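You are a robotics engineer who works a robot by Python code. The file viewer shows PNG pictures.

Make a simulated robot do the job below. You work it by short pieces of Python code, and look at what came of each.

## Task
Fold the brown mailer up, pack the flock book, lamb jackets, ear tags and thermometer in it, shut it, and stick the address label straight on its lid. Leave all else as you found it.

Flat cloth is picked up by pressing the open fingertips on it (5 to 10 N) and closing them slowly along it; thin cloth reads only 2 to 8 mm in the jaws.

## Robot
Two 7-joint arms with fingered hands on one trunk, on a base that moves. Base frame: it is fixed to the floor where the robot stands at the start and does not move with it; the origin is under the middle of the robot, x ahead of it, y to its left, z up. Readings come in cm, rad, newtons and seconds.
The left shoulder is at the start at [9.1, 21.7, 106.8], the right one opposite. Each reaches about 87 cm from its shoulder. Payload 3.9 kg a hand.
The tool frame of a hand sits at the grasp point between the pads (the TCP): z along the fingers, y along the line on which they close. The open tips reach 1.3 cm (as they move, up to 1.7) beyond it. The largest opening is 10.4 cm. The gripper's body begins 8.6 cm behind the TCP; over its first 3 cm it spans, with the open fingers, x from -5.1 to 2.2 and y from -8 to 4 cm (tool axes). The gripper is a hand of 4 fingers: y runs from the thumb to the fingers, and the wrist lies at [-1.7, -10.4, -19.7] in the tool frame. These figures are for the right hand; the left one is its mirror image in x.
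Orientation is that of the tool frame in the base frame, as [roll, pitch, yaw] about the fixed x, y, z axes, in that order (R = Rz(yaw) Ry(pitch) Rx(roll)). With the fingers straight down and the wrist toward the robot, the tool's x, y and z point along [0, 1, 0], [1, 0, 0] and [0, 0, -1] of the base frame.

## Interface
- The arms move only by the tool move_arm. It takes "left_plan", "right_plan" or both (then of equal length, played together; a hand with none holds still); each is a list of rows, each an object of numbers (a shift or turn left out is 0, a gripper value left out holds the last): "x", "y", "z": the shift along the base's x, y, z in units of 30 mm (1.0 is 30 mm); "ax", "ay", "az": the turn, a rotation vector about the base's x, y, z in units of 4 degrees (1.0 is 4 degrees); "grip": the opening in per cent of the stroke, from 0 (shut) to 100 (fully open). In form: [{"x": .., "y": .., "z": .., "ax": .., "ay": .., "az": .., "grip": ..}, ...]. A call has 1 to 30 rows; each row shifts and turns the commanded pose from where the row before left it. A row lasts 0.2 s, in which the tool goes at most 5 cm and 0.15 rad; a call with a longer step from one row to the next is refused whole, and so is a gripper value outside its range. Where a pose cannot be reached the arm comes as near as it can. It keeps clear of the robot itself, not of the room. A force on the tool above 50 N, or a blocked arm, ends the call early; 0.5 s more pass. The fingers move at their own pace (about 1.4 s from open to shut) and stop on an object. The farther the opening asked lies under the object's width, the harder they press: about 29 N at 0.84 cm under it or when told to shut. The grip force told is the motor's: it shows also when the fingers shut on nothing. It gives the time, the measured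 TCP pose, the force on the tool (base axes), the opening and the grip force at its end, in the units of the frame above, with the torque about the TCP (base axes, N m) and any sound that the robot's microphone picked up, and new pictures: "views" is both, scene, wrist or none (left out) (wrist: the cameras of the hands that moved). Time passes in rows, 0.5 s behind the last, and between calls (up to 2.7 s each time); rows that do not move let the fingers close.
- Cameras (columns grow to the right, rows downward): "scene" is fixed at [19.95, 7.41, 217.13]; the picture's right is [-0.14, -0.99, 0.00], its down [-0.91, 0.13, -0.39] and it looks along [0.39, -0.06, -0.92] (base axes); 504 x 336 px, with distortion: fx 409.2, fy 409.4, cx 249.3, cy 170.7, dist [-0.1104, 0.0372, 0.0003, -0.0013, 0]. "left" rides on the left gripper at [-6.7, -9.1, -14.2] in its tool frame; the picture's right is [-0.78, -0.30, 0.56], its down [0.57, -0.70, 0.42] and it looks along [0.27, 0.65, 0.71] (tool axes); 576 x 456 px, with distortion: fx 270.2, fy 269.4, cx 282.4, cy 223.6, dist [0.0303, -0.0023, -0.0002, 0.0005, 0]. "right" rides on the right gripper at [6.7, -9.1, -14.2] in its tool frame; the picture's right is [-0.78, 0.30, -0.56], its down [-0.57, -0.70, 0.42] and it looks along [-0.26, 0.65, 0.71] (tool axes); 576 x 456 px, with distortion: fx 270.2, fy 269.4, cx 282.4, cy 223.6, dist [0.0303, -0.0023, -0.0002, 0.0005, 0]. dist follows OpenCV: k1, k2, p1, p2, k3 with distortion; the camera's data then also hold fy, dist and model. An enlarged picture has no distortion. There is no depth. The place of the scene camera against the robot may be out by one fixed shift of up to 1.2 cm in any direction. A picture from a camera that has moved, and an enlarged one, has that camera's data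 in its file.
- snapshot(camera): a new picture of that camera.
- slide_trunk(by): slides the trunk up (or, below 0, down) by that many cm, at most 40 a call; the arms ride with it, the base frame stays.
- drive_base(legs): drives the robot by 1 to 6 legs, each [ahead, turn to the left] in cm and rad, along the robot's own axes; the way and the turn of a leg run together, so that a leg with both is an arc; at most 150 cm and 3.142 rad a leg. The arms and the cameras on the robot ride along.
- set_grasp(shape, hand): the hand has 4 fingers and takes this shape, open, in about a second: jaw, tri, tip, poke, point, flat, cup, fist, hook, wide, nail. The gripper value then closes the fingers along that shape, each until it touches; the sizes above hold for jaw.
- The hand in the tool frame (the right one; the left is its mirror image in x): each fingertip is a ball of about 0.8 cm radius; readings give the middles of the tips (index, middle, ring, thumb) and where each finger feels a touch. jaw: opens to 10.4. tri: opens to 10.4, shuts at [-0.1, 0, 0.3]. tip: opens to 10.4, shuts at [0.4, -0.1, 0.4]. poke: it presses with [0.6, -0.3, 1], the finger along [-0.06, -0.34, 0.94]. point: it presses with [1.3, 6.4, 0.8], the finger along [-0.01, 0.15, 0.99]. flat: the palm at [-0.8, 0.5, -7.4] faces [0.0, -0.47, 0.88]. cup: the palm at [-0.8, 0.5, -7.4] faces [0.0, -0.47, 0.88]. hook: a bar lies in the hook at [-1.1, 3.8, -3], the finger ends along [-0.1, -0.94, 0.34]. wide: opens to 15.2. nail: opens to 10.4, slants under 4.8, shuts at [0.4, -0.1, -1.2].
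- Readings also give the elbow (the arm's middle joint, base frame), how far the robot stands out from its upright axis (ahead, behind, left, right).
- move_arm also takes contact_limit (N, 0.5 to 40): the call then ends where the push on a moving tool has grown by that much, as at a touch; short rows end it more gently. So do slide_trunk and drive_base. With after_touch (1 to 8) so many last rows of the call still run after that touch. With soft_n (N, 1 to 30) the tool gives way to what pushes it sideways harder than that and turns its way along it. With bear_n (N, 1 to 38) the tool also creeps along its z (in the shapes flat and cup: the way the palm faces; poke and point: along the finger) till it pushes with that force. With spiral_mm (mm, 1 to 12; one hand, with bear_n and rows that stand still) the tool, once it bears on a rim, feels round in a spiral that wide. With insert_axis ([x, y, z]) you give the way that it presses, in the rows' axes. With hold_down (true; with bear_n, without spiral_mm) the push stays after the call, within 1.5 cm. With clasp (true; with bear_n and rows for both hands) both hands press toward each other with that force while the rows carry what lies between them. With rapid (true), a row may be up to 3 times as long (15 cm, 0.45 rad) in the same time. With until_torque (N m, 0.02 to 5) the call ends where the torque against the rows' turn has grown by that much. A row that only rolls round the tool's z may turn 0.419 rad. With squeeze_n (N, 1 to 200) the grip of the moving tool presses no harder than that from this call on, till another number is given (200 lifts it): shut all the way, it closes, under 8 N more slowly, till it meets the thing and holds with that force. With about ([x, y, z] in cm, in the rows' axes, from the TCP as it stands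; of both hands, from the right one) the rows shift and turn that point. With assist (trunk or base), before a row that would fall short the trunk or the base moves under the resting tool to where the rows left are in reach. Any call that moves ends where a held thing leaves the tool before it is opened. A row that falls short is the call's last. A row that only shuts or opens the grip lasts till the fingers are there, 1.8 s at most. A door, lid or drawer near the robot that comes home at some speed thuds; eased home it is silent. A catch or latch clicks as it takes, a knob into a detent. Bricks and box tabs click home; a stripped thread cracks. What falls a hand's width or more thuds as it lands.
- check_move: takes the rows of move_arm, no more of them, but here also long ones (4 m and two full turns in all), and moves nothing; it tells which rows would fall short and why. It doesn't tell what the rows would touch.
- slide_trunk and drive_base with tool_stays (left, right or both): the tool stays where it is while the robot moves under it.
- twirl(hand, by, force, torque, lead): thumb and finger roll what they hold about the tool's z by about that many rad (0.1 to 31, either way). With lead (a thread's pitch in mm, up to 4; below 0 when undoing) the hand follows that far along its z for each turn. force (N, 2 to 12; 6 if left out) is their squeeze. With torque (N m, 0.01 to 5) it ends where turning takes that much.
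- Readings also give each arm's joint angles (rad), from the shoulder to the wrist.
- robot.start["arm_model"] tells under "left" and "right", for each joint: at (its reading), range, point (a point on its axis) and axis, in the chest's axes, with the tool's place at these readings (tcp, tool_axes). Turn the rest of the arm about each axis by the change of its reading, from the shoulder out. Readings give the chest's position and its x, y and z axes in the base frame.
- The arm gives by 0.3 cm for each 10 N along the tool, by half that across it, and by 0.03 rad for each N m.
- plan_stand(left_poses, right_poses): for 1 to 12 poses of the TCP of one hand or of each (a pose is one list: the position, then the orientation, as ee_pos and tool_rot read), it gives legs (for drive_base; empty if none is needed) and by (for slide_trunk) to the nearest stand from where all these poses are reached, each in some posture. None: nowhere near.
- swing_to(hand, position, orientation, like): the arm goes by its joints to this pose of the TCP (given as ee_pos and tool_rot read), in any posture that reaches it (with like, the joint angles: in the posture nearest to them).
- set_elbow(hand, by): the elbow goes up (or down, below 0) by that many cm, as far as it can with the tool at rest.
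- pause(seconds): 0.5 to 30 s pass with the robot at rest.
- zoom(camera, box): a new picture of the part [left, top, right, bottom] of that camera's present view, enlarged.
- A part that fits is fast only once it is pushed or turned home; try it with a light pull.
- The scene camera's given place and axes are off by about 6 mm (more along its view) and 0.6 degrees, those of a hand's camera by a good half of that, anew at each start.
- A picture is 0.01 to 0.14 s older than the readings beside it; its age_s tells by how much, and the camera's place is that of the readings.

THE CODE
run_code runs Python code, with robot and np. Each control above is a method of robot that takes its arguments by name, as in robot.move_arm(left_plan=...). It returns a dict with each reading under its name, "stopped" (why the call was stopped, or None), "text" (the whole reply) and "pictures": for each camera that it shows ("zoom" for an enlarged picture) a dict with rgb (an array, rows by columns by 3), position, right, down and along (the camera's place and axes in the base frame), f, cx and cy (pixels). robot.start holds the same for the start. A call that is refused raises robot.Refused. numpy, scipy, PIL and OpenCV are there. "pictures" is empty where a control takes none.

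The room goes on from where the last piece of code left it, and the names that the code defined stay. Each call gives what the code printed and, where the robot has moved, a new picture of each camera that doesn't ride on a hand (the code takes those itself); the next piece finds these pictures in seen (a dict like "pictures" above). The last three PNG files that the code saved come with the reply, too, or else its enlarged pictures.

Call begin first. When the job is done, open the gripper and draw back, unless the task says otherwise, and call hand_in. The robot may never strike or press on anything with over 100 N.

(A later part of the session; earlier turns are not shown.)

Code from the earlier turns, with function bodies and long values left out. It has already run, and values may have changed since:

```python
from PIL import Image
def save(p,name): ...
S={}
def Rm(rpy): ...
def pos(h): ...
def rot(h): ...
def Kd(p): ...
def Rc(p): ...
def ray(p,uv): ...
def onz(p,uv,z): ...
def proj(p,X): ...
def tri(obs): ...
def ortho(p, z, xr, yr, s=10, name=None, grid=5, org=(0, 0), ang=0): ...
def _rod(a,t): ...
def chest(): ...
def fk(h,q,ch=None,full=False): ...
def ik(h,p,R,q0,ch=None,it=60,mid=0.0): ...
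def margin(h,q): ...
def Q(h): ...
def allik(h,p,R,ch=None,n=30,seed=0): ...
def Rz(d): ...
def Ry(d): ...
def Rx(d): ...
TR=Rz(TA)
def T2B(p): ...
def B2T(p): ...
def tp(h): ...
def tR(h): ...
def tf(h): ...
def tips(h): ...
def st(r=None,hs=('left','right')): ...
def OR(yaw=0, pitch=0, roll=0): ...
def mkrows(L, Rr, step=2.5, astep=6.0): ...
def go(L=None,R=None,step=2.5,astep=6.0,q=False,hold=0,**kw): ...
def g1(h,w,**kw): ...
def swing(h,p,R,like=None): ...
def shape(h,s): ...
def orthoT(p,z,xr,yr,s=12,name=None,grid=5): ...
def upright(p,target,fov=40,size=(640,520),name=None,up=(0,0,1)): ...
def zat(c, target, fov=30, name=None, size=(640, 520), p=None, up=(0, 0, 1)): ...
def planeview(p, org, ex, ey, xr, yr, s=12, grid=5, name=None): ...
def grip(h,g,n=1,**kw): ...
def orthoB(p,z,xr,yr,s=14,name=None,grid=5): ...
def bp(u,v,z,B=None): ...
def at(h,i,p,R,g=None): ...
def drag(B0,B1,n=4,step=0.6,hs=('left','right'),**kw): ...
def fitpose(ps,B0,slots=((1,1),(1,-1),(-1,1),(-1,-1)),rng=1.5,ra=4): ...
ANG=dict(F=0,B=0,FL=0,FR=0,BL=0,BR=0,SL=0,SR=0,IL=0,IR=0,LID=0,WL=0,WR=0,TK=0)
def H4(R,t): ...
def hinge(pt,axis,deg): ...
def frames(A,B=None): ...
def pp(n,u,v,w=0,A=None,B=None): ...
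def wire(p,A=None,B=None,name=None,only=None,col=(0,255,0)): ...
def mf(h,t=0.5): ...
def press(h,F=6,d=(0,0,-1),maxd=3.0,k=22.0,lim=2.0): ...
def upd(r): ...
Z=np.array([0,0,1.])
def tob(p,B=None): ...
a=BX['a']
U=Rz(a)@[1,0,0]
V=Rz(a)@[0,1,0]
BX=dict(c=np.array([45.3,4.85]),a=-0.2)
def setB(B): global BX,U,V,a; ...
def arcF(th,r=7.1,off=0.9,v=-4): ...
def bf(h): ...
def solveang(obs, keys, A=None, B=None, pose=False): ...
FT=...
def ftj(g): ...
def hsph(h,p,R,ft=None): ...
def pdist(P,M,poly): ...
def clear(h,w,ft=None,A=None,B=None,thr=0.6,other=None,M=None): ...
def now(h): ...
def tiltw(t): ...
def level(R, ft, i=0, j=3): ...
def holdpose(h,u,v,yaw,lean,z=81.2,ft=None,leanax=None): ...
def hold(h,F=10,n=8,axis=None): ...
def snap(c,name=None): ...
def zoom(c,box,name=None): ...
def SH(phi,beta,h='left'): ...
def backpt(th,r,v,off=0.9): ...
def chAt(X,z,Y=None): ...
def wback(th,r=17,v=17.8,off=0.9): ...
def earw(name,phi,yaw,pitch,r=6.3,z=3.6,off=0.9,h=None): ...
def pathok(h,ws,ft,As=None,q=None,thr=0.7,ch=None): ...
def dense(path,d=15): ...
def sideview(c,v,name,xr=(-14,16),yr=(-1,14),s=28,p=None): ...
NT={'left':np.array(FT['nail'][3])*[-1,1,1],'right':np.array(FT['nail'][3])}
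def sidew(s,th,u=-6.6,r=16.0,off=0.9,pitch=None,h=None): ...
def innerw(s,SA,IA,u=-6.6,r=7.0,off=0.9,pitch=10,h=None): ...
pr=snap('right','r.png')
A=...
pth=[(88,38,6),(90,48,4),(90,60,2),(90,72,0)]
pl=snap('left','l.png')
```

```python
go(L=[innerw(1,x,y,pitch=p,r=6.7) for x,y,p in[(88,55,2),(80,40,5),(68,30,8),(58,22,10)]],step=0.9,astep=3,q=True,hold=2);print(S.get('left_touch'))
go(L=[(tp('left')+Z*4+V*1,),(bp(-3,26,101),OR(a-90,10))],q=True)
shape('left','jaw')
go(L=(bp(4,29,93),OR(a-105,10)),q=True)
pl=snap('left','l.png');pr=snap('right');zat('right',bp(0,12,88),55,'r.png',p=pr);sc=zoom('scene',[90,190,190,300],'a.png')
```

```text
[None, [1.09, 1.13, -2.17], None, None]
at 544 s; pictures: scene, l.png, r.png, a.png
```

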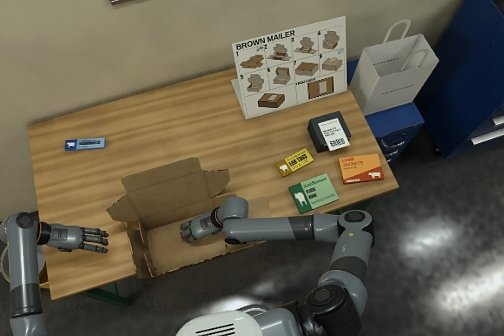

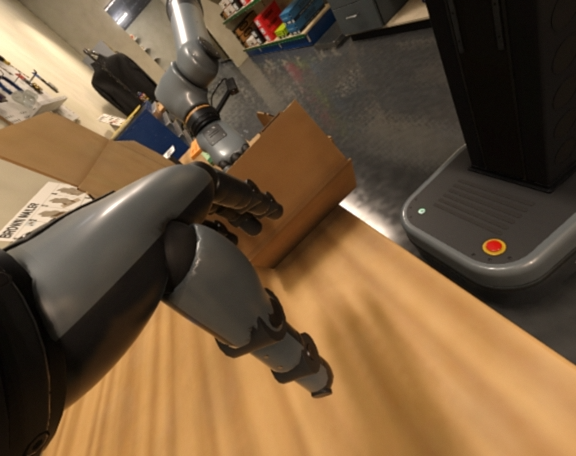

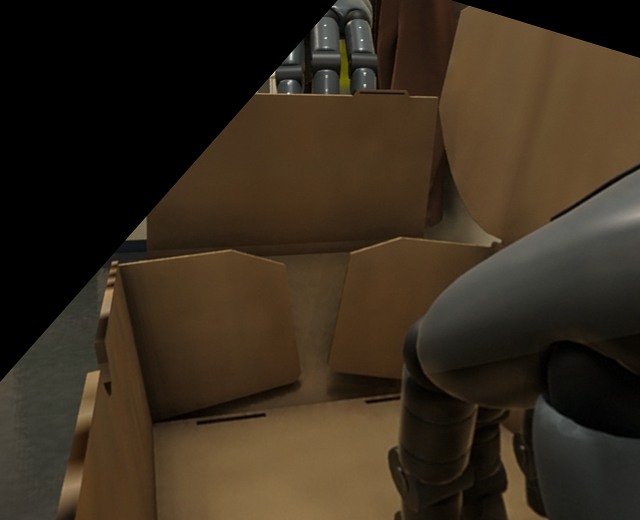

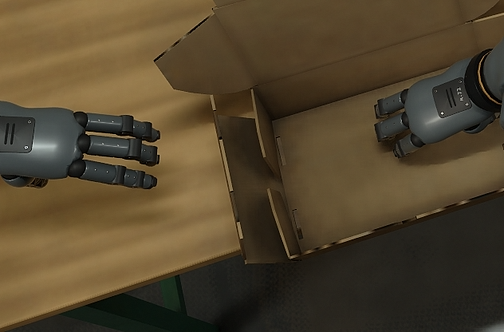

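```python
A=dict(ANG);A.update(SL=60,IL=30)
A,_=solveang([(pl,'IL',(-7.65,29.9),(296,100)),(pl,'SL',(-8.25,21.1),(355,187)),(sc,'IL',(7.65,29.9),(212,95)),(sc,'SL',(-8.25,21.1),(246,263))],['SL','IL'],A)
ANG.update(A)
def ftg(g):
    G=[0,40,100];T=np.array([FT['jaw0'],FT['jaw40'],FT['jaw100']]);return np.array([[np.interp(g,G,T[:,i,k]) for k in range(3)] for i in range(4)])
def rollw(s,SA,IA,pitch,u=0.0,r=6.0,vth=13.8,gmax=100):
    n='L' if s>0 else 'R';A={**ANG,'S'+n:SA,'I'+n:IA};mx=[-s,1,1]
    p=pp('I'+n,u,s*(21.7+r),-0.9,A);R=OR(a-90*s,pitch)
    for g in np.arange(0,gmax+.1,0.5):
        ft=ftg(g)*mx;P=p-R@ft[1];th=tob(P+R@ft[3])
        if th[1]*s>=vth+(th[2]-80.1)/np.tan(np.radians(SA)):break
    return (P,R,g)
RP=[(55,22,38),(60,30,38),(70,48,37),(80,60,35),(88,72,32),(90,90,27),(90,105,21),(90,120,15),(90,135,10),(90,150,5),(90,162,2),(90,172,0),(90,180,0)]
q=Q('left')
for x in RP:
    w=rollw(1,*x);A={**ANG,'SL':max(x[0],ANG['SL']),'IL':max(x[1],ANG['IL'])}
    if x[1]>85:A.update(B=86,F=87)
    q,e=ik('left',T2B(w[0]),TR@w[1],q,None,80,0.3)
    print(x,w[2],tob(w[0]+w[1]@(ftg(w[2])[3]*[-1,1,1])),clear('left',w,ftg(w[2]),A,thr=0.4,other=now('right')),'e %.1f m %.2f'%(e,margin('left',q).min()))
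```

```text
{'SL': 51.6, 'IL': 58.4}  res [  4.   5.   3. -23.   0.   0.  -8.   2.]
(55, 22, 38) 10.5 [-1.11 22.03 91.79] {('hand', 'f1', 'f2p'): 20.0} e 0.0 m 0.39
(60, 30, 38) 19.5 [-1.12 20.74 92.04] {('hand', 'f2', 'f2p'): 18.4} e 0.0 m 0.42
(70, 48, 37) 38.5 [-1.15 17.91 91.34] {('hand', 'f2', 'f2p'): 14.5} e 0.0 m 0.51
(80, 60, 35) 51.0 [-1.17 15.54 89.91] {('IL', 'f0'): 0.1, ('IL', 'f1'): -0.0, ('IL', 'f2'): 0.3, ('hand', 'f2', 'f2p'): 11.0} e 0.0 m 0.59
(88, 72, 32) 62.0 [-1.19 14.12 87.99] {('SL', 'th'): 0.2, ('IL', 'f0'): 0.0, ('IL', 'f1'): -0.0, ('IL', 'f2'): 0.3, ('hand', 'f2', 'f2p'): 8.0} e 0.0 m 0.67
(90, 90, 27) 66.5 [-1.19 13.82 86.31] {('SL', 'th'): 0.2, ('IL', 'f0'): -0.0, ('IL', 'f1'): 0.0, ('IL', 'f2'): 0.3, ('hand', 'f2', 'f2p'): 6.1} e 0.0 m 0.73
(90, 105, 21) 64.0 [-1.19 13.81 85.57] {('SL', 'th'): 0.2, ('IL', 'f0'): -0.0, ('IL', 'f1'): -0.0, ('IL', 'f2'): 0.2, ('hand', 'f2', 'f2p'): 5.4} e 0.0 m 0.69
(90, 120, 15) 58.5 [-1.18 13.81 84.93] {('SL', 'th'): 0.2, ('IL', 'f0'): -0.1, ('IL', 'f1'): 0.0, ('IL', 'f2'): 0.2, ('hand', 'f2', 'f2p'): 5.4} e 0.0 m 0.65
(90, 135, 10) 50.5 [-1.17 13.8  84.26] {('SL', 'th'): 0.2, ('IL', 'f0'): -0.1, ('IL', 'f1'): 0.0, ('IL', 'f2'): 0.1, ('hand', 'f2', 'f2p'): 5.6} e 0.0 m 0.64
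(90, 150, 5) 40.5 [-1.15 13.85 83.71] {('SL', 'th'): 0.2, ('IL', 'f0'): -0.1, ('IL', 'f1'): 0.0, ('IL', 'f2'): 0.1, ('hand', 'f2p', 'f2p'): 5.6} e 0.0 m 0.62
(90, 162, 2) 30.0 [-1.14 13.84 83.25] {('SL', 'th'): 0.2, ('IL', 'f0'): -0.1, ('IL', 'f1'): -0.0, ('IL', 'f2'): 0.1, ('hand', 'f2p', 'f2p'): 5.9} e 0.0 m 0.61
(90, 172, 0) 20.0 [-1.12 13.8  82.93] {('SL', 'th'): 0.2, ('IL', 'f0'): -0.1, ('IL', 'f1'): -0.0, ('IL', 'f2'): 0.0, ('hand', 'f2p', 'f2p'): 6.5} e 0.0 m 0.61
(90, 180, 0) 12.0 [-1.11 13.81 82.67] {('FL', 'f0'): 0.1, ('FL', 'f1'): 0.2, ('SL', 'th'): 0.2, ('IL', 'f0'): -0.1, ('IL', 'f1'): -0.0, ('IL', 'f2'): -0.0, ('hand', 'f2p', 'f2p'): 7.2} e 0.0 m 0.62
at 544 s; pictures: none, as the robot has not moved
```

```python
def rollw(s,SA,IA,pitch,u=0.0,r=6.0,vth=13.8,g=None):
    n='L' if s>0 else 'R';A={**ANG,'S'+n:SA,'I'+n:IA};mx=[-s,1,1]
    p=pp('I'+n,u,s*(21.7+r),-0.9,A);R=OR(a-90*s,pitch)
    for g_ in(np.arange(0,100.1,0.5) if g is None else[g]):
        ft=ftg(g_)*mx;P=p-R@ft[1];th=tob(P+R@ft[3])
        if th[1]*s>=vth:break
    return (P,R,float(g_))
RP1=[(55,22,38),(60,35,38),(70,50,37),(80,62,35),(86,72,32),(90,82,29),(90,92,26),(90,105,21)]
w0=rollw(1,*RP1[0],g=68)
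go(L=[(w0[0]+V*4+Z*1,w0[1],68),w0],q=True,squeeze_n=12)
for seg in(RP1[1:4],RP1[4:6],RP1[6:]):
    r=go(L=[rollw(1,*x,g=68) for x in seg],step=0.6,astep=3,q=True,hold=3)
    print(seg[-1],tob(tips('left')[1]),bf('left'),bf('right'),S.get('left_touch'))
    if r['stopped']:break
else:
    r=go(L=[rollw(1,90,113,18),rollw(1,90,122,15)],step=0.5,astep=3,q=True,hold=3)
    print(tob(tips('left')[1]),bf('left'),bf('right'),S.get('left_touch'))
pl=snap('left','l.png');zat('right',bp(0,12,85),50,'r.png')
```

```text
(80, 62, 35) [-0.2   9.78 93.4 ] [0.1 0.1 0.4] [-0.3 -2.9 15.5] [[-1.52, 4.68, 1.19], None, None, None]
(90, 82, 29) [ 0.24  6.62 90.8 ] [0.2 1.1 2.2] [-0.2 -3.  15.3] [None, [1.17, 4.36, 1.18], None, None]
(90, 105, 21) [-0.3   6.23 88.35] [0.3 0.3 3.1] [ 0.1 -2.9 14.5] [None, [1.03, 4.33, 1.24], None, None]
STOPPED: stopped in row 7 (left hand): the held thing left the tool; the commanded pose is now the measured one
  | left_mean force: [-0.91, 0.14, 8.2]
  | left_touch: [[-1.03, 3.37, 0.78], [0.95, 3.64, 1.18], -, -]
  | right_mean force: [1.32, -2.43, 14.68]
  | right_touch: [[1.66, 5.74, 1.1], -, -, [0.19, -6.69, 0.79]]
  | stopped in row 7 (left hand): the held thing left the tool; the commanded pose is now the measured one
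L p [37.02 15.07 85.97] rpy [  0. -15. -91.] F [ 0.1 -1.3  4.3] open 6.07 gF 0.0 qm 0.67(j4)
[-0.02  6.32 86.66] [-0.9  0.3  8.2] [ 0.9 -2.6 14.7] [[-1.03, 3.37, 0.78], [0.95, 3.64, 1.18], None, None]
at 563 s; pictures: scene, l.png, r.png
```

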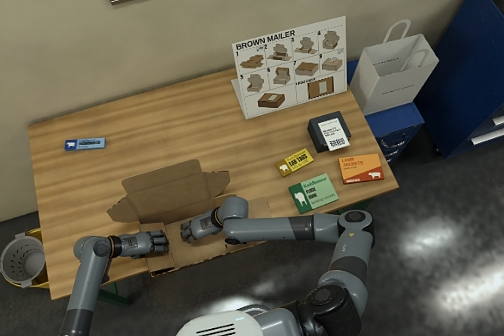

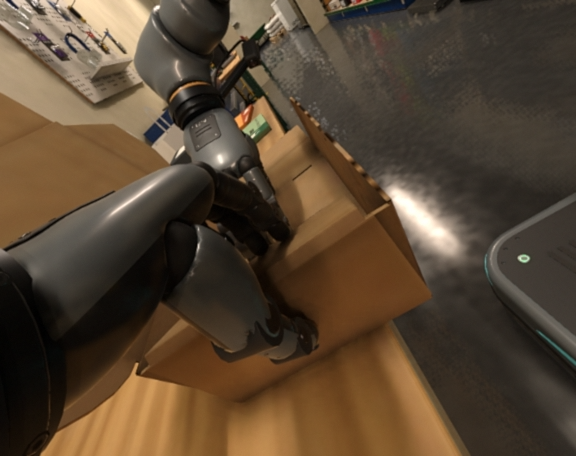

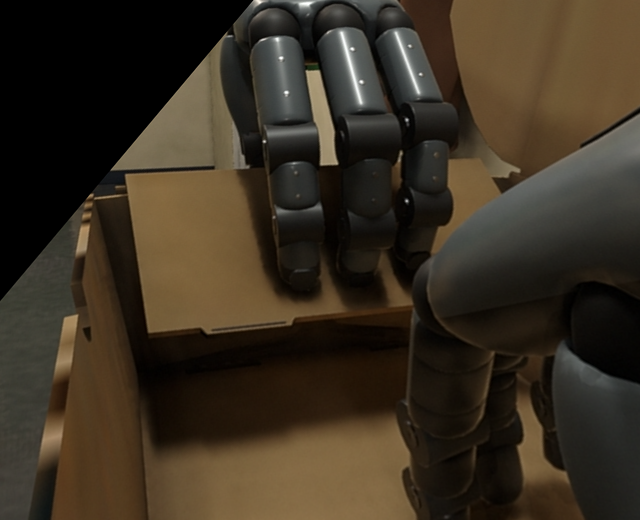

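```python
print(mf('left'),S.get('left_touch'),S['left_opening'],tob(tips('left')))
zat('left',bp(-8,12.4,87.5),30,'a.png');zat('right',bp(-3,12,84),34,'b.png');sc=zoom('scene',[120,205,190,285],'c.png')
```

```text
[-0.16 -0.76  2.92] [[-1.05, 3.31, 0.89], [0.96, 3.63, 1.25], None, None] 5.97 [[-2.13  6.46 86.51]
 [-0.04  6.49 86.55]
 [ 2.15  6.46 86.94]
 [-1.09 13.93 84.59]]
at 569 s; pictures: scene, a.png, b.png, c.png
```

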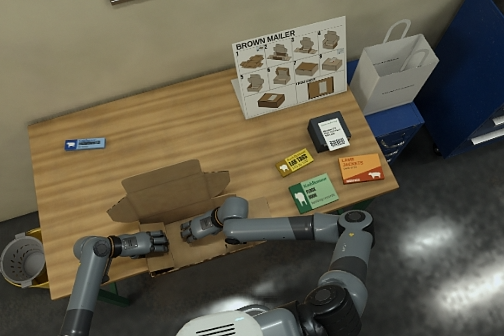

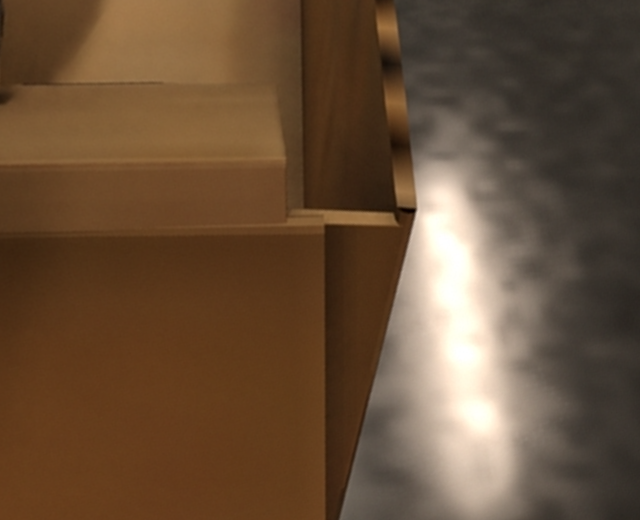

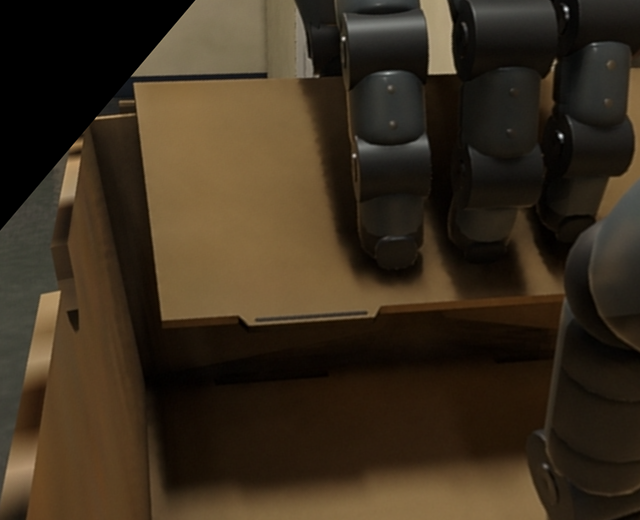

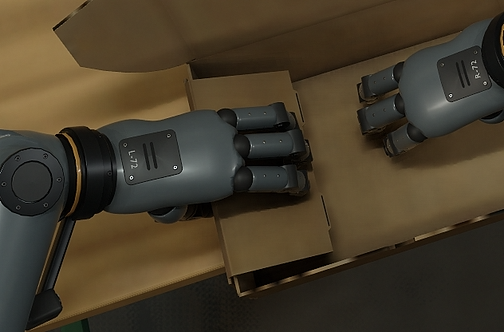

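```python
for x in[(90,130,12),(90,138,9),(90,146,6),(90,154,4)]:
    w=rollw(1,*x)
    r=go(L=w,step=0.35,astep=2,q=True,hold=3)
    print(x,w[2],tob(tips('left')[1]),tob(tips('left')[3]),bf('left'),bf('right'),S['left_gripper_force'],[t is not None for t in S.get('left_touch',[])])
    if np.linalg.norm(bf('left'))>10:break
zat('left',bp(-8,12.4,87.5),30,'a.png');zat('right',bp(-3,12,84),40,'b.png')
```

```text
(90, 130, 12) 53.5 [-0.    6.88 86.06] [-1.13 13.96 84.65] [-0.9 -1.8  8.8] [ 1.  -2.6 14.6] 4.4 [True, True, True, False]
(90, 138, 9) 49.0 [-0.09  6.66 85.76] [-1.17 13.8  84.45] [-1.7 -1.7 20.1] [ 1.8 -2.7 15.4] 5.1 [True, True, True, True]
at 578 s; pictures: scene, a.png, b.png
```

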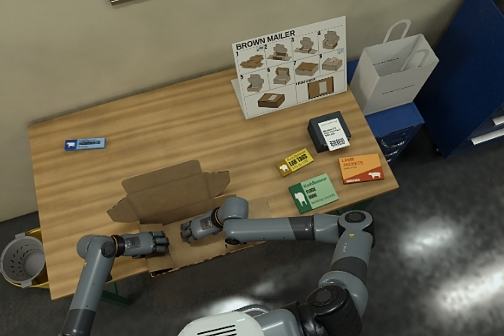

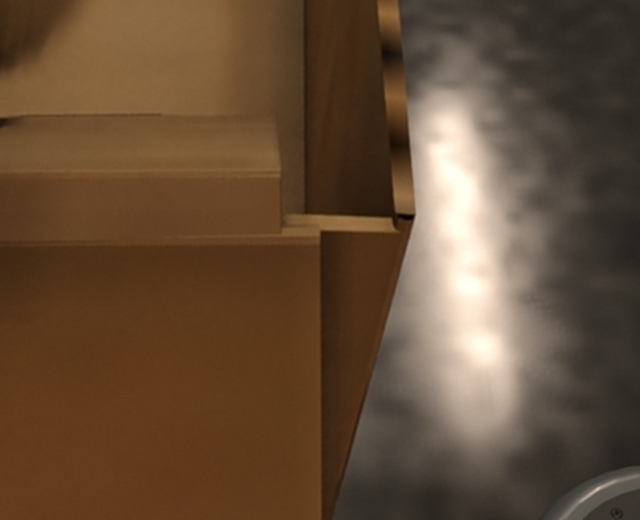

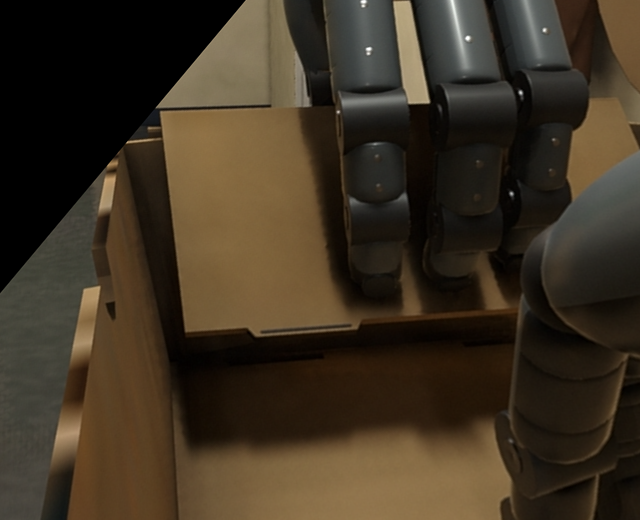

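```python
for x in[(90,124,14),(90,112,18),(90,100,22)]:
    w=rollw(1,*x)
    r=go(L=w,step=0.5,astep=3,q=True,hold=3)
    print(x,w[2],tob(tips('left')[1]),bf('left'),S['left_gripper_force'],[t is not None for t in S.get('left_touch',[])])
zat('right',bp(0,12,84),50,'b.png');
r=go(L=rollw(1,90,78,28,g=68),step=0.5,astep=3,q=True,hold=3);print(bf('left'))
zat('right',bp(0,12,84),50,'c.png');zat('left',bp(-8,12.4,87.5),30,'a.png')
```

```text
(90, 124, 14) 57.0 [-0.03  6.47 85.62] [-0.2 -1.1  8.8] 0.1 [True, True, True, False]
(90, 112, 18) 62.0 [-0.11  6.47 86.79] [0.3 0.1 0.7] 0.0 [False, False, False, True]
(90, 100, 22) 65.0 [-0.01  6.39 88.84] [ 0.   1.3 -0.2] 0.0 [False, False, False, True]
[ 0.   1.1 -0.1]
at 592 s; pictures: scene, b.png, c.png, a.png
```

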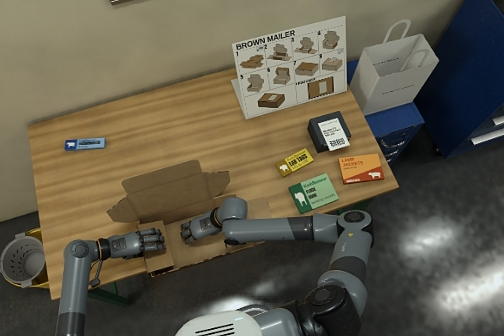

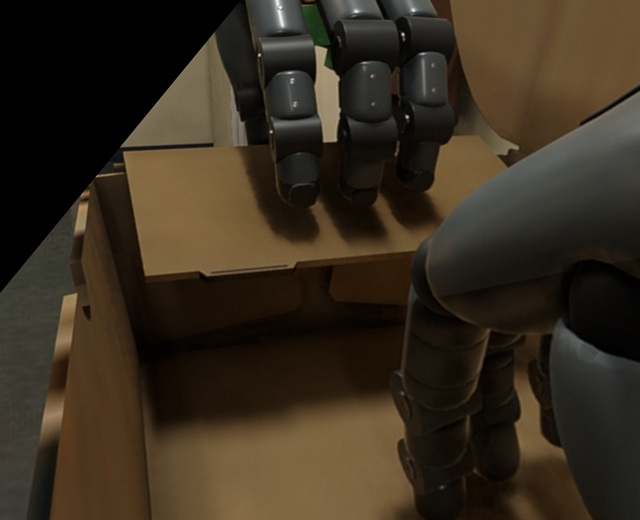

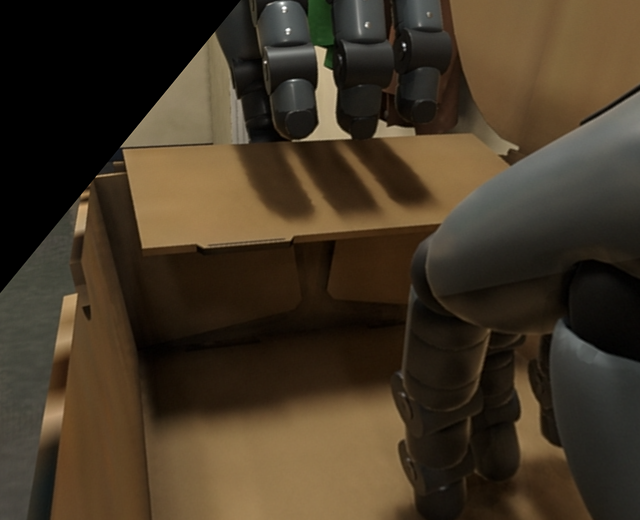

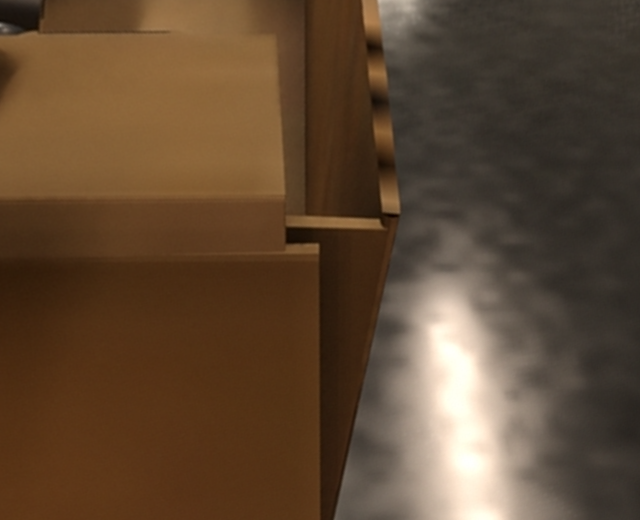

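```python
go(L=[(tp('left')+V*3+Z*3,None,100),(bp(0,26,101),OR(a-90,10))],q=True,step=1.2)
go(R=[(tp('right')+Z*2,None,100),(bp(0,-8,94),OR(a+90)),(bp(0,-24,97),OR(a+85,10))],q=True,step=2)
pl=snap('left','l.png');pr=snap('right','r.png')
B=fitpose([pr],BX,slots=((-1,-1),(1,-1)));sc=zoom('scene',[100,160,280,300],'a.png')
```

```text
fit [37.72  5.07  0.02] score 0.41
at 605 s; pictures: scene, l.png, r.png, a.png
```

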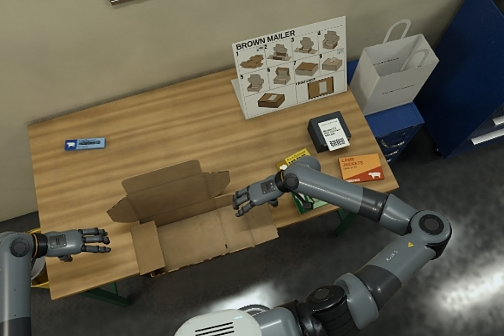

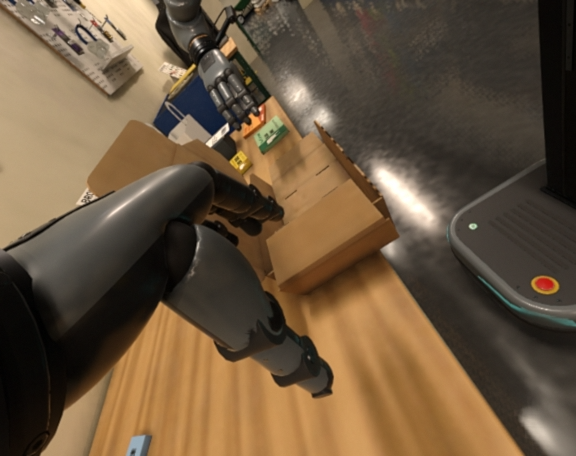

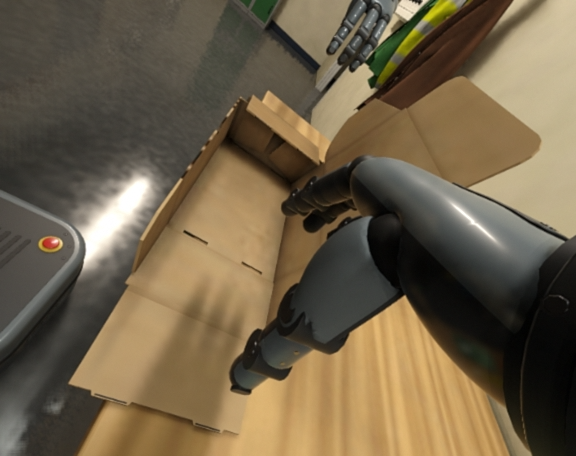

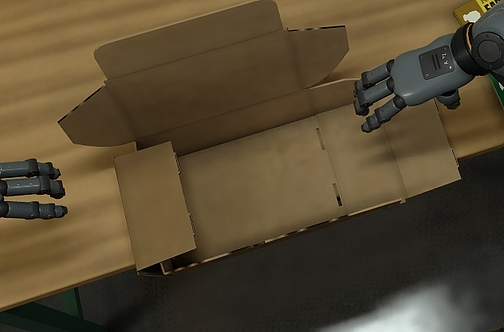

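```python
setB(dict(c=np.array([37.92,4.85]),a=-0.15))
A=dict(ANG);A.update(SL=65,IL=105)
A,_=solveang([(sc,'IL',(7.65,29.9),(173,141)),(sc,'IL',(-7.65,29.9),(196,250)),(sc,'IL',(7.85,21.7),(116,157)),(pr,'IL',(7.65,29.9),(319,166)),(pr,'IL',(-7.65,29.9),(247,108)),(pl,'SL',(-8.25,21.1),(398,235)),
  (pl,'FR',(-16.0,-17.8),(317,122)),(pr,'F',(-16.45,12.4),(241,97)),(pr,'FR',(-14.8,-20.2),(142,240)),(sc,'LID',(32.5,11.8),(108,80)),(sc,'LID',(32.5,-11.8),(284,30)),(sc,'B',(16.4,12.4),(137,146))],['SL','IL','F','B','LID'],A)
ANG.update(A);wire(pr,name='r.png');wire(sc,name='a.png')
w=holdpose('left',0.5,0.0,-90,8,81.4,ft=ftg(70));print(clear('left',w,ftg(70),thr=1.5))
```

```text
{'SL': 63.5, 'IL': 110.3, 'F': 81.3, 'B': 86.1, 'LID': -9.8}  res [ -6.   2.  -3.  -0.  -6.   4.  -1.  -0.  -2.   2.  -3. -13.  -3.  -3.  -0.  -0.  -0.  -0.  -6.   2.   2.  -2.  -2.   1.]
{('floor', 'f0'): 0.4, ('floor', 'f1'): 0.6, ('floor', 'f2'): 1.2, ('floor', 'th'): 0.4, ('table', 'f0'): 0.6, ('table', 'f1'): 0.8, ('table', 'f2'): 1.4, ('table', 'th'): 0.6}
at 605 s; pictures: r.png, a.png
```

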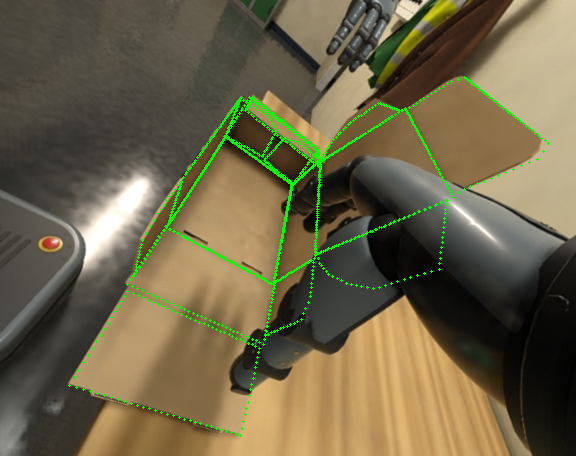

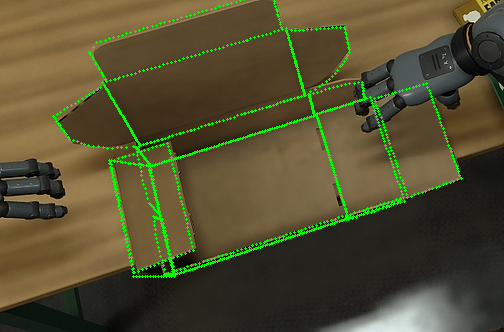

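```python
ANG.update(B=84,LID=-8,F=82)
w=holdpose('left',0.5,0.0,-90,8,81.4,ft=ftg(70))
go(L=[(w[0]+Z*19+V*8,w[1],70),(w[0]+Z*15,w[1]),(w[0]+Z*2,w[1]),w],q=True,step=2,squeeze_n=200)
hold('left',14,12,(0,0,-1))
shape('right','point');upd(robot.pause(seconds=1.0));print(S['right_fingertips'])
pB=[(-14,-100,22),(0,-100,22),(30,-98,25),(60,-95,28),(90,-90,30),(119,-85,30)]
pF=[(-14,-50,25),(0,-50,25),(30,-55,25),(60,-65,28),(90,-75,30),(119,-82,30)]
pathok('right',[earw('BR',*x) for x in pB],'point',[{**ANG,'BR':max(0,x[0])} for x in pB])
pathok('right',[earw('FR',*x) for x in pF],'point',[{**ANG,'BR':90,'FR':max(0,x[0])} for x in pF])
```

```text
| left_mean force: [-1.74, -0.98, 13.02]
  | left_touch: [[-1.52, 4.78, 1.14], -, -, [-0.43, -5.24, 1.23]]
  | right_mean force: [0.0, 0.02, -0.13]
L p [38.95  4.72 81.49] rpy [  8.  -1. -90.] F [-1.   0.1 12.5] open 7.39 gF 0.1 qm 0.66(j4)
[[1.24, 6.21, 0.03], [-1.03, -0.74, -5.68], [-2.99, -0.92, -6.09], [1.93, 3.01, -2.62]]
0 {('hand', 'f0', 'f2p'): 13.2} e 1.0 m 0.39 j4
1 {('BR', 'f0p'): 0.4, ('BR', 'f0'): -0.0, ('hand', 'f0', 'f2p'): 12.8} e 0.0 m 0.41 j6
2 {('BR', 'f0'): -0.0, ('hand', 'f0', 'f2p'): 11.5} e 0.0 m 0.47 j6
3 {('BR', 'f0'): -0.0, ('hand', 'f0', 'f2p'): 9.2} e 0.0 m 0.55 j6
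4 {('BR', 'f0'): 0.0, ('hand', 'f0', 'f2p'): 6.4} e 0.0 m 0.67 j6
5 {('BR', 'f0'): -0.0, ('hand', 'f0', 'f2'): 3.4} e 0.0 m 0.81 j6
0 {('hand', 'f0', 'f0p'): 15.2} e 0.0 m 0.34 j4
1 {('FR', 'f0'): 0.0, ('hand', 'f0', 'f0p'): 14.6} e 0.0 m 0.40 j4
2 {('FR', 'f0'): -0.0, ('hand', 'f0', 'f0p'): 12.7} e 0.0 m 0.52 j4
3 {('FR', 'f0'): -0.0, ('hand', 'f0', 'f0p'): 9.9} e 0.0 m 0.74 j4
4 {('FR', 'f0'): 0.0, ('hand', 'f0', 'f0p'): 6.7} e 0.0 m 0.95 j4
5 {('FR', 'f0'): 0.0, ('hand', 'f0', 'f0p'): 3.8} e 0.0 m 1.06 j4
at 617 s; pictures: scene
```

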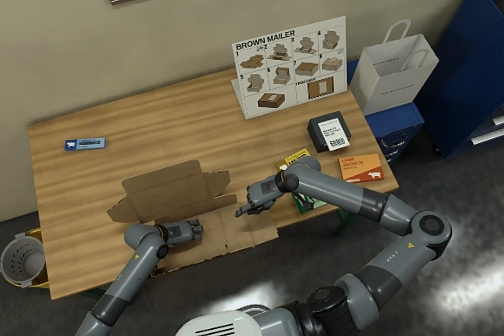

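```python
r=upd(robot.slide_trunk(by=-6,tool_stays='left'));hold('left',14,8,(0,0,-1))
pB=[(-14,-96,22),(0,-97,22),(30,-97,25),(60,-95,28),(90,-90,30),(119,-85,30)]
w0=earw('BR',*pB[0])
ap=[(w0[0]-V*8+Z*7,w0[1]),(w0[0]-V*4+Z*1,w0[1]),w0];pathok('right',ap,'point')
r=go(R=ap,q=True,step=2)
print(tob(tips('right')[0]),S.get('right_touch'))
if 'out of reach' not in r['text']:
  D=dense(pB,13)
  for seg in(D[1:5],D[5:8],D[8:]):
    r=go(R=[earw('BR',*x) for x in seg],step=0.6,astep=3,q=True,hold=3)
    print(seg[-1][0],tob(tips('right')[0]),bf('right'),S.get('right_touch'))
    if r['stopped']:break
  sc=zoom('scene',[140,160,280,300],'a.png')
  go(R=[earw('BR',100,-88,30),earw('BR',80,-88,30)],step=0.7,q=True)
  go(R=[(tp('right')-V*5+Z*3,),(bp(-6,-30,90),OR(70,15))],q=True)
  sc=zoom('scene',[140,160,280,300],'b.png')
```

```text
| left_mean force: [-1.36, -0.08, 14.23]
  | left_touch: [[-1.66, 4.74, 1.26], -, -, [-0.3, -5.13, 1.22]]
  | right_mean force: [-0.08, 0.06, -0.1]
L p [38.92  4.91 81.62] rpy [  8.  -1. -90.] F [-2.1  0.9 12. ] open 7.26 gF 0.1 qm 0.52(j4)
0 {('hand', 'f0', 'f2p'): 20.5} e 0.0 m 0.34 j6
1 {('hand', 'f0', 'f2p'): 16.5} e 0.0 m 0.41 j6
2 {('hand', 'f0', 'f2p'): 13.2} e 0.0 m 0.48 j6
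[ 10.9  -18.32  83.47] None
34.36363636363637 [  5.91 -18.45  83.76] [ 0.5 -0.3 -0.3] [[1.82, 6.79, 0.65], None, None, None]
70.63636363636364 [  2.7  -15.39  84.32] [ 0.1 -0.7  0.4] [[1.74, 7.01, 0.6], None, None, None]
119.0 [  2.83 -10.45  84.14] [-0.4 -0.6  0.2] [[0.92, 7.12, 0.52], None, None, None]
at 639 s; pictures: scene, a.png, b.png
```

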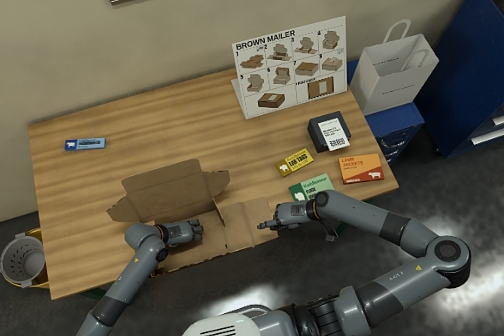

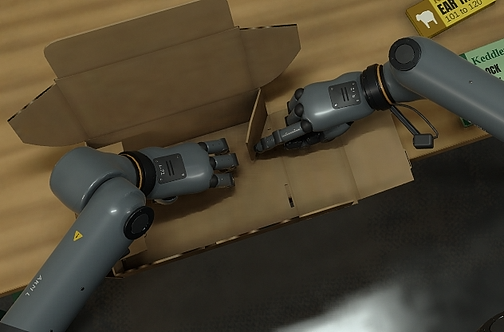

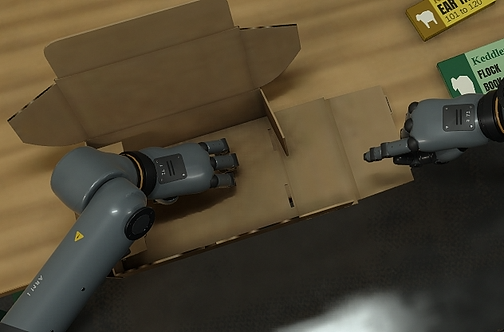

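```python
ANG['BR']=87
pF=[(-14,-50,25),(0,-50,25),(30,-55,25),(60,-65,28),(90,-75,30),(121,-82,30)]
w0=earw('FR',*pF[0])
ap=[(w0[0]-V*7+Z*6,w0[1]),(w0[0]-V*4,w0[1]),w0]
r=go(R=ap,q=True,step=2)
print(tob(tips('right')[0]),S.get('right_touch'))
if 'out of reach' not in r['text']:
  D=dense(pF,13)
  for seg in(D[1:5],D[5:8],D[8:]):
    r=go(R=[earw('FR',*x) for x in seg],step=0.6,astep=3,q=True,hold=3)
    print(seg[-1][0],tob(tips('right')[0]),bf('right'),S.get('right_touch'))
    if r['stopped']:break
  go(R=[earw('FR',100,-80,30),earw('FR',80,-80,30)],step=0.7,q=True)
  go(R=[(tp('right')-V*5+Z*4,),(bp(0,-26,93),OR(85,10))],q=True)
  shape('right','jaw')
  pr=snap('right','r.png');pl=snap('left');zat('left',bp(0,-12.4,85),50,'l.png',p=pl)
  sc=zoom('scene',[140,160,280,300],'b.png')
```

```text
[-11.08 -18.62  83.1 ] None
35.09090909090909 [ -6.06 -18.18  84.14] [-1.  -0.5 -0.1] [[0.9, 6.83, 0.61], None, None, None]
71.9090909090909 [ -2.96 -15.66  84.31] [-0.4 -0.6 -0.1] [[0.82, 6.79, 0.58], None, None, None]
121.0 [-2.72 -9.94 84.45] [ 0.4 -0.8  0.1] [[1.8, 6.99, 0.57], None, None, None]
at 659 s; pictures: scene, r.png, l.png, b.png
```

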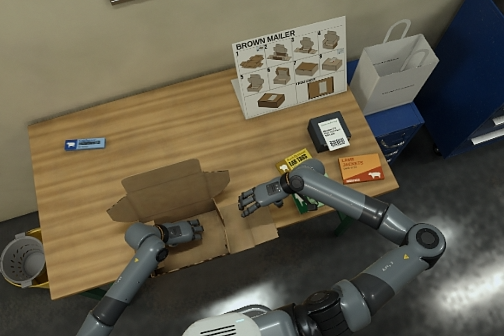

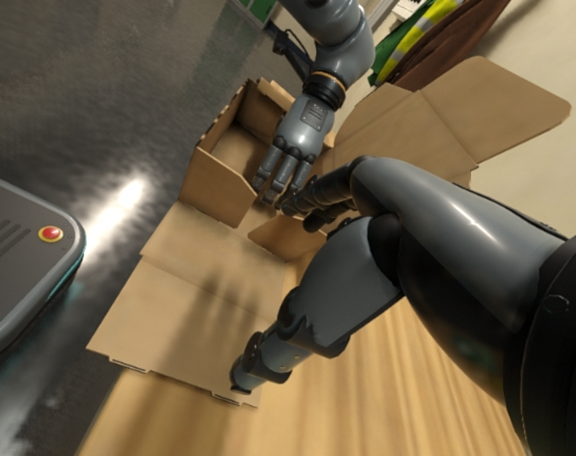

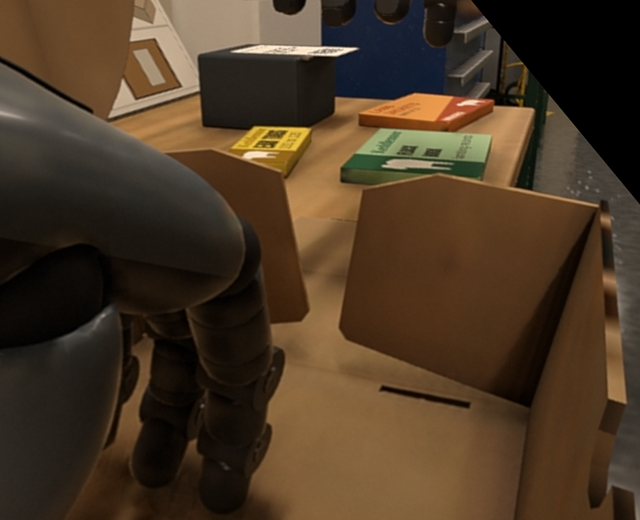

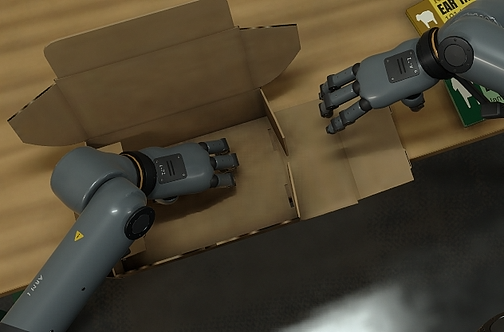

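```python
vl=zat('left',bp(0,-12.4,85),50,size=(640,520))
vr=zat('right',bp(0,-12.4,85),50,'b.png',size=(640,520))
i1=planeview(vl,bp(0,-12.4,80.1),-U,Z,(-11,11),(-1,11),36,1)
i2=planeview(vr,bp(0,-12.4,80.1),-U,Z,(-11,11),(-1,11),36,1)
Image.fromarray(np.vstack([i1,i2])).save('a.png')
```

```text
at 663 s; pictures: b.png, a.png
```

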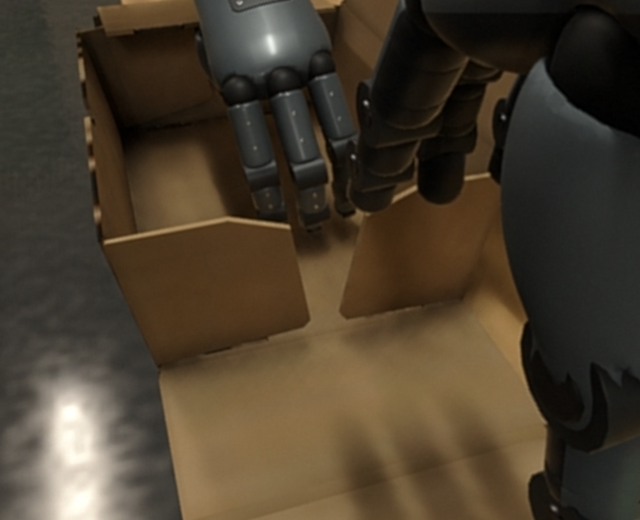

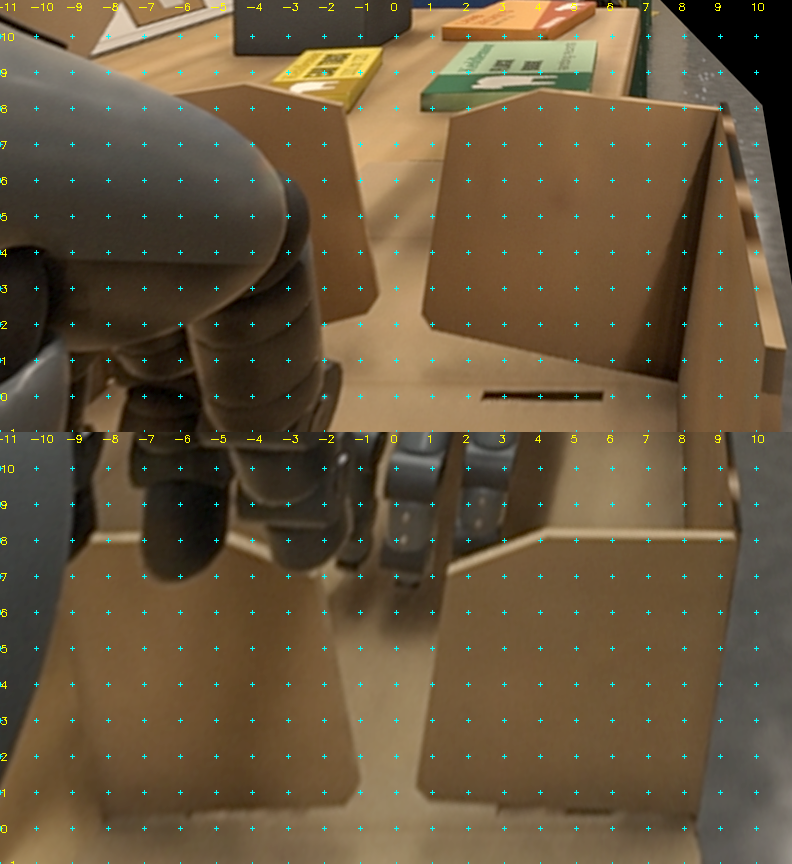

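```python
ANG.update(BR=86,FR=86,B=82,F=82)
go(L=[(tp('left')+Z*2,None,70),(tp('left')+Z*14,OR(a-90,5)),(bp(0,12,99),OR(a-90,10),90)],q=True,step=2)
shape('right','flat');upd(robot.pause(seconds=1.0));print(S['right_fingertips'])
RF=OR(a+90,35);ftf=np.array(S['right_fingertips']);mid=(ftf[0]+ftf[2])/2
def flatw(z,v=-10.8,u=0.0): return (bp(u,v,z)-RF@mid,RF,None)
print(tob(np.array([flatw(89)[0]+RF@t for t in ftf])));pathok('right',[flatw(92),flatw(89.3)],'flat')
go(R=[flatw(95,-14),flatw(92),flatw(89.7)],q=True,step=2,hold=3);print(tob(tips('right')),S.get('right_touch'))
zat('left',bp(0,-12.4,86),40,'a.png');zat('right',bp(0,-12.4,85),60,'b.png')
```

```text
[[1.57, 9.35, -2.07], [-1.06, 10.6, -1.96], [-3.93, 9.73, -2.36], [4.08, 5.63, -4.68]]
[[ -2.75 -10.87  88.77]
 [ -0.12  -9.79  89.4 ]
 [  2.75 -10.73  89.23]
 [ -5.26 -15.42  88.78]]
0 {('hand', 'f1', 'f1'): 16.3} e 0.0 m 0.70 j4
1 {('hand', 'f1', 'f1'): 17.5} e 0.0 m 0.71 j6
[[ -2.74 -10.9   89.47]
 [ -0.1   -9.76  90.26]
 [  2.77 -10.7   90.1 ]
 [ -5.24 -15.4   89.63]] None
at 674 s; pictures: scene, a.png, b.png
```

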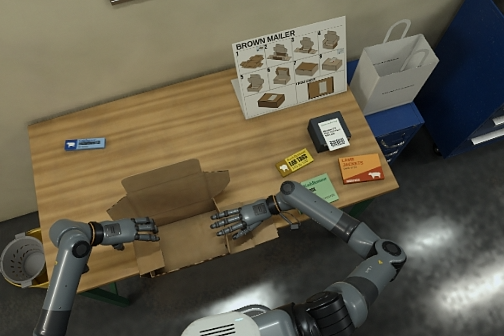

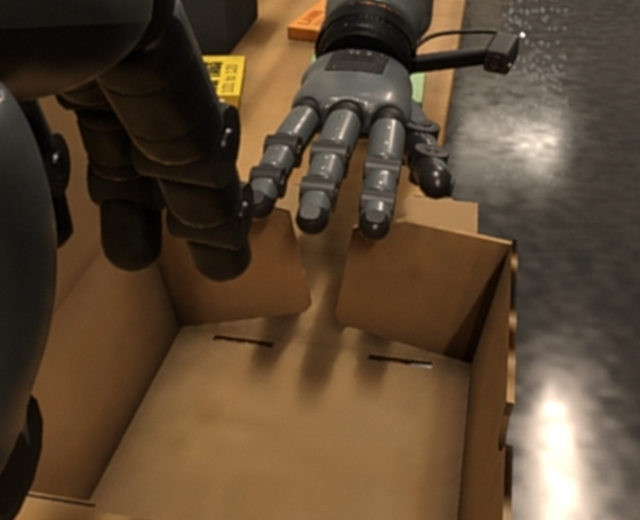

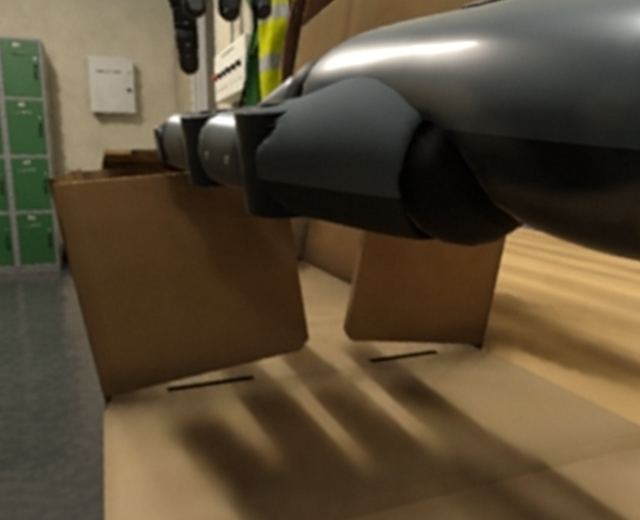

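```python
ftf=np.array(S['right_fingertips']);mid=(ftf[0]+ftf[2])/2
RF=level(OR(a+90,35),ftf,0,2)
for z in(89.4,89.0,88.6):
    go(R=flatw(z),q=True,step=0.3,hold=4);print(z,tob(tips('right'))[:3,2],bf('right'),S.get('right_touch'))
def earview(name):
    vr=zat('right',bp(0,-12.4,84),70,size=(900,700));planeview(vr,bp(0,-12.4,80.1),U,Z,(-11,11),(-1,10),36,1,name)
earview('b.png');zat('left',bp(0,-12.4,86),40,'a.png')
```

```text
89.4 [89.36 89.84 89.35] [-0.2  0.   0.1] None
89.0 [89.03 89.51 89.02] [-0.1  0.3 -0. ] None
88.6 [88.64 89.13 88.64] [ 0.3 -0.1  0.7] [[1.71, 7.1, -2.8], None, None, None]
at 678 s; pictures: scene, b.png, a.png
```

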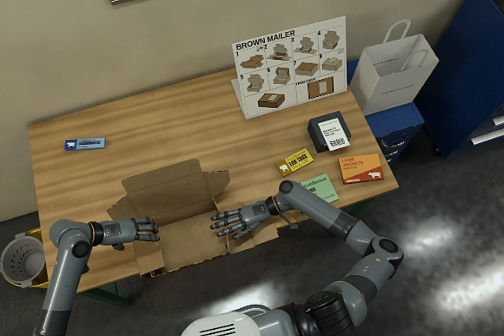

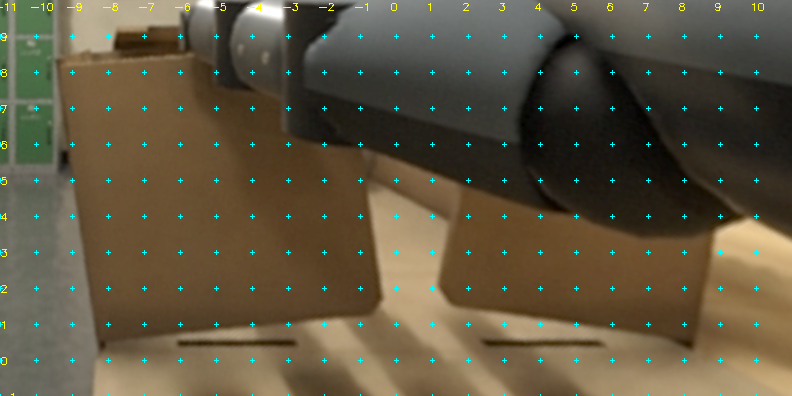

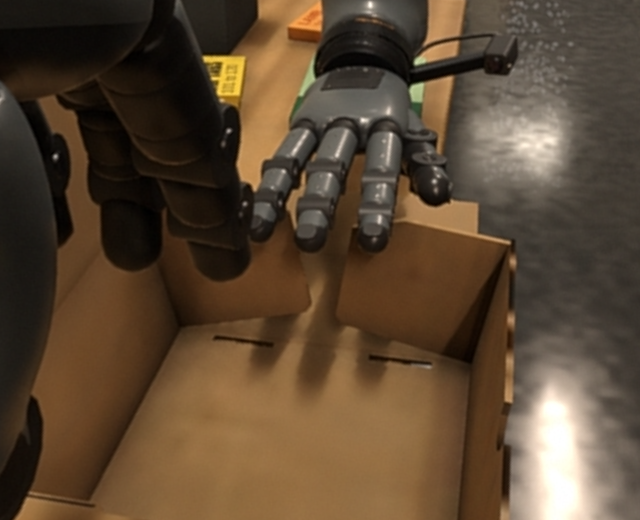

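```python
ims=[]
for z in(88.25,87.9,87.55):
    go(R=flatw(z),q=True,step=0.3,hold=4);print(z,tob(tips('right'))[:3,2],bf('right'),S.get('right_touch'))
    vr=zat('right',bp(0,-12.4,84),70,size=(900,700));ims.append(planeview(vr,bp(0,-12.4,80.1),U,Z,(-11,11),(-1,9),30,1))
Image.fromarray(np.vstack(ims)).save('b.png');zat('left',bp(0,-12.4,86),40,'a.png')
```

```text
88.25 [88.58 88.61 88.15] [-0.3  0.2  1.2] [None, None, [-4.02, 7.43, -3.8], None]
87.9 [88.76 88.79 88.4 ] [-1.5 -0.5  2.9] [None, None, [-4.01, 7.0, -3.82], None]
87.55 [88.76 88.41 87.73] [ 0.5 -1.   8.2] [[1.72, 7.7, -3.69], None, [-3.98, 6.93, -4.37], None]
at 683 s; pictures: scene, b.png, a.png
```

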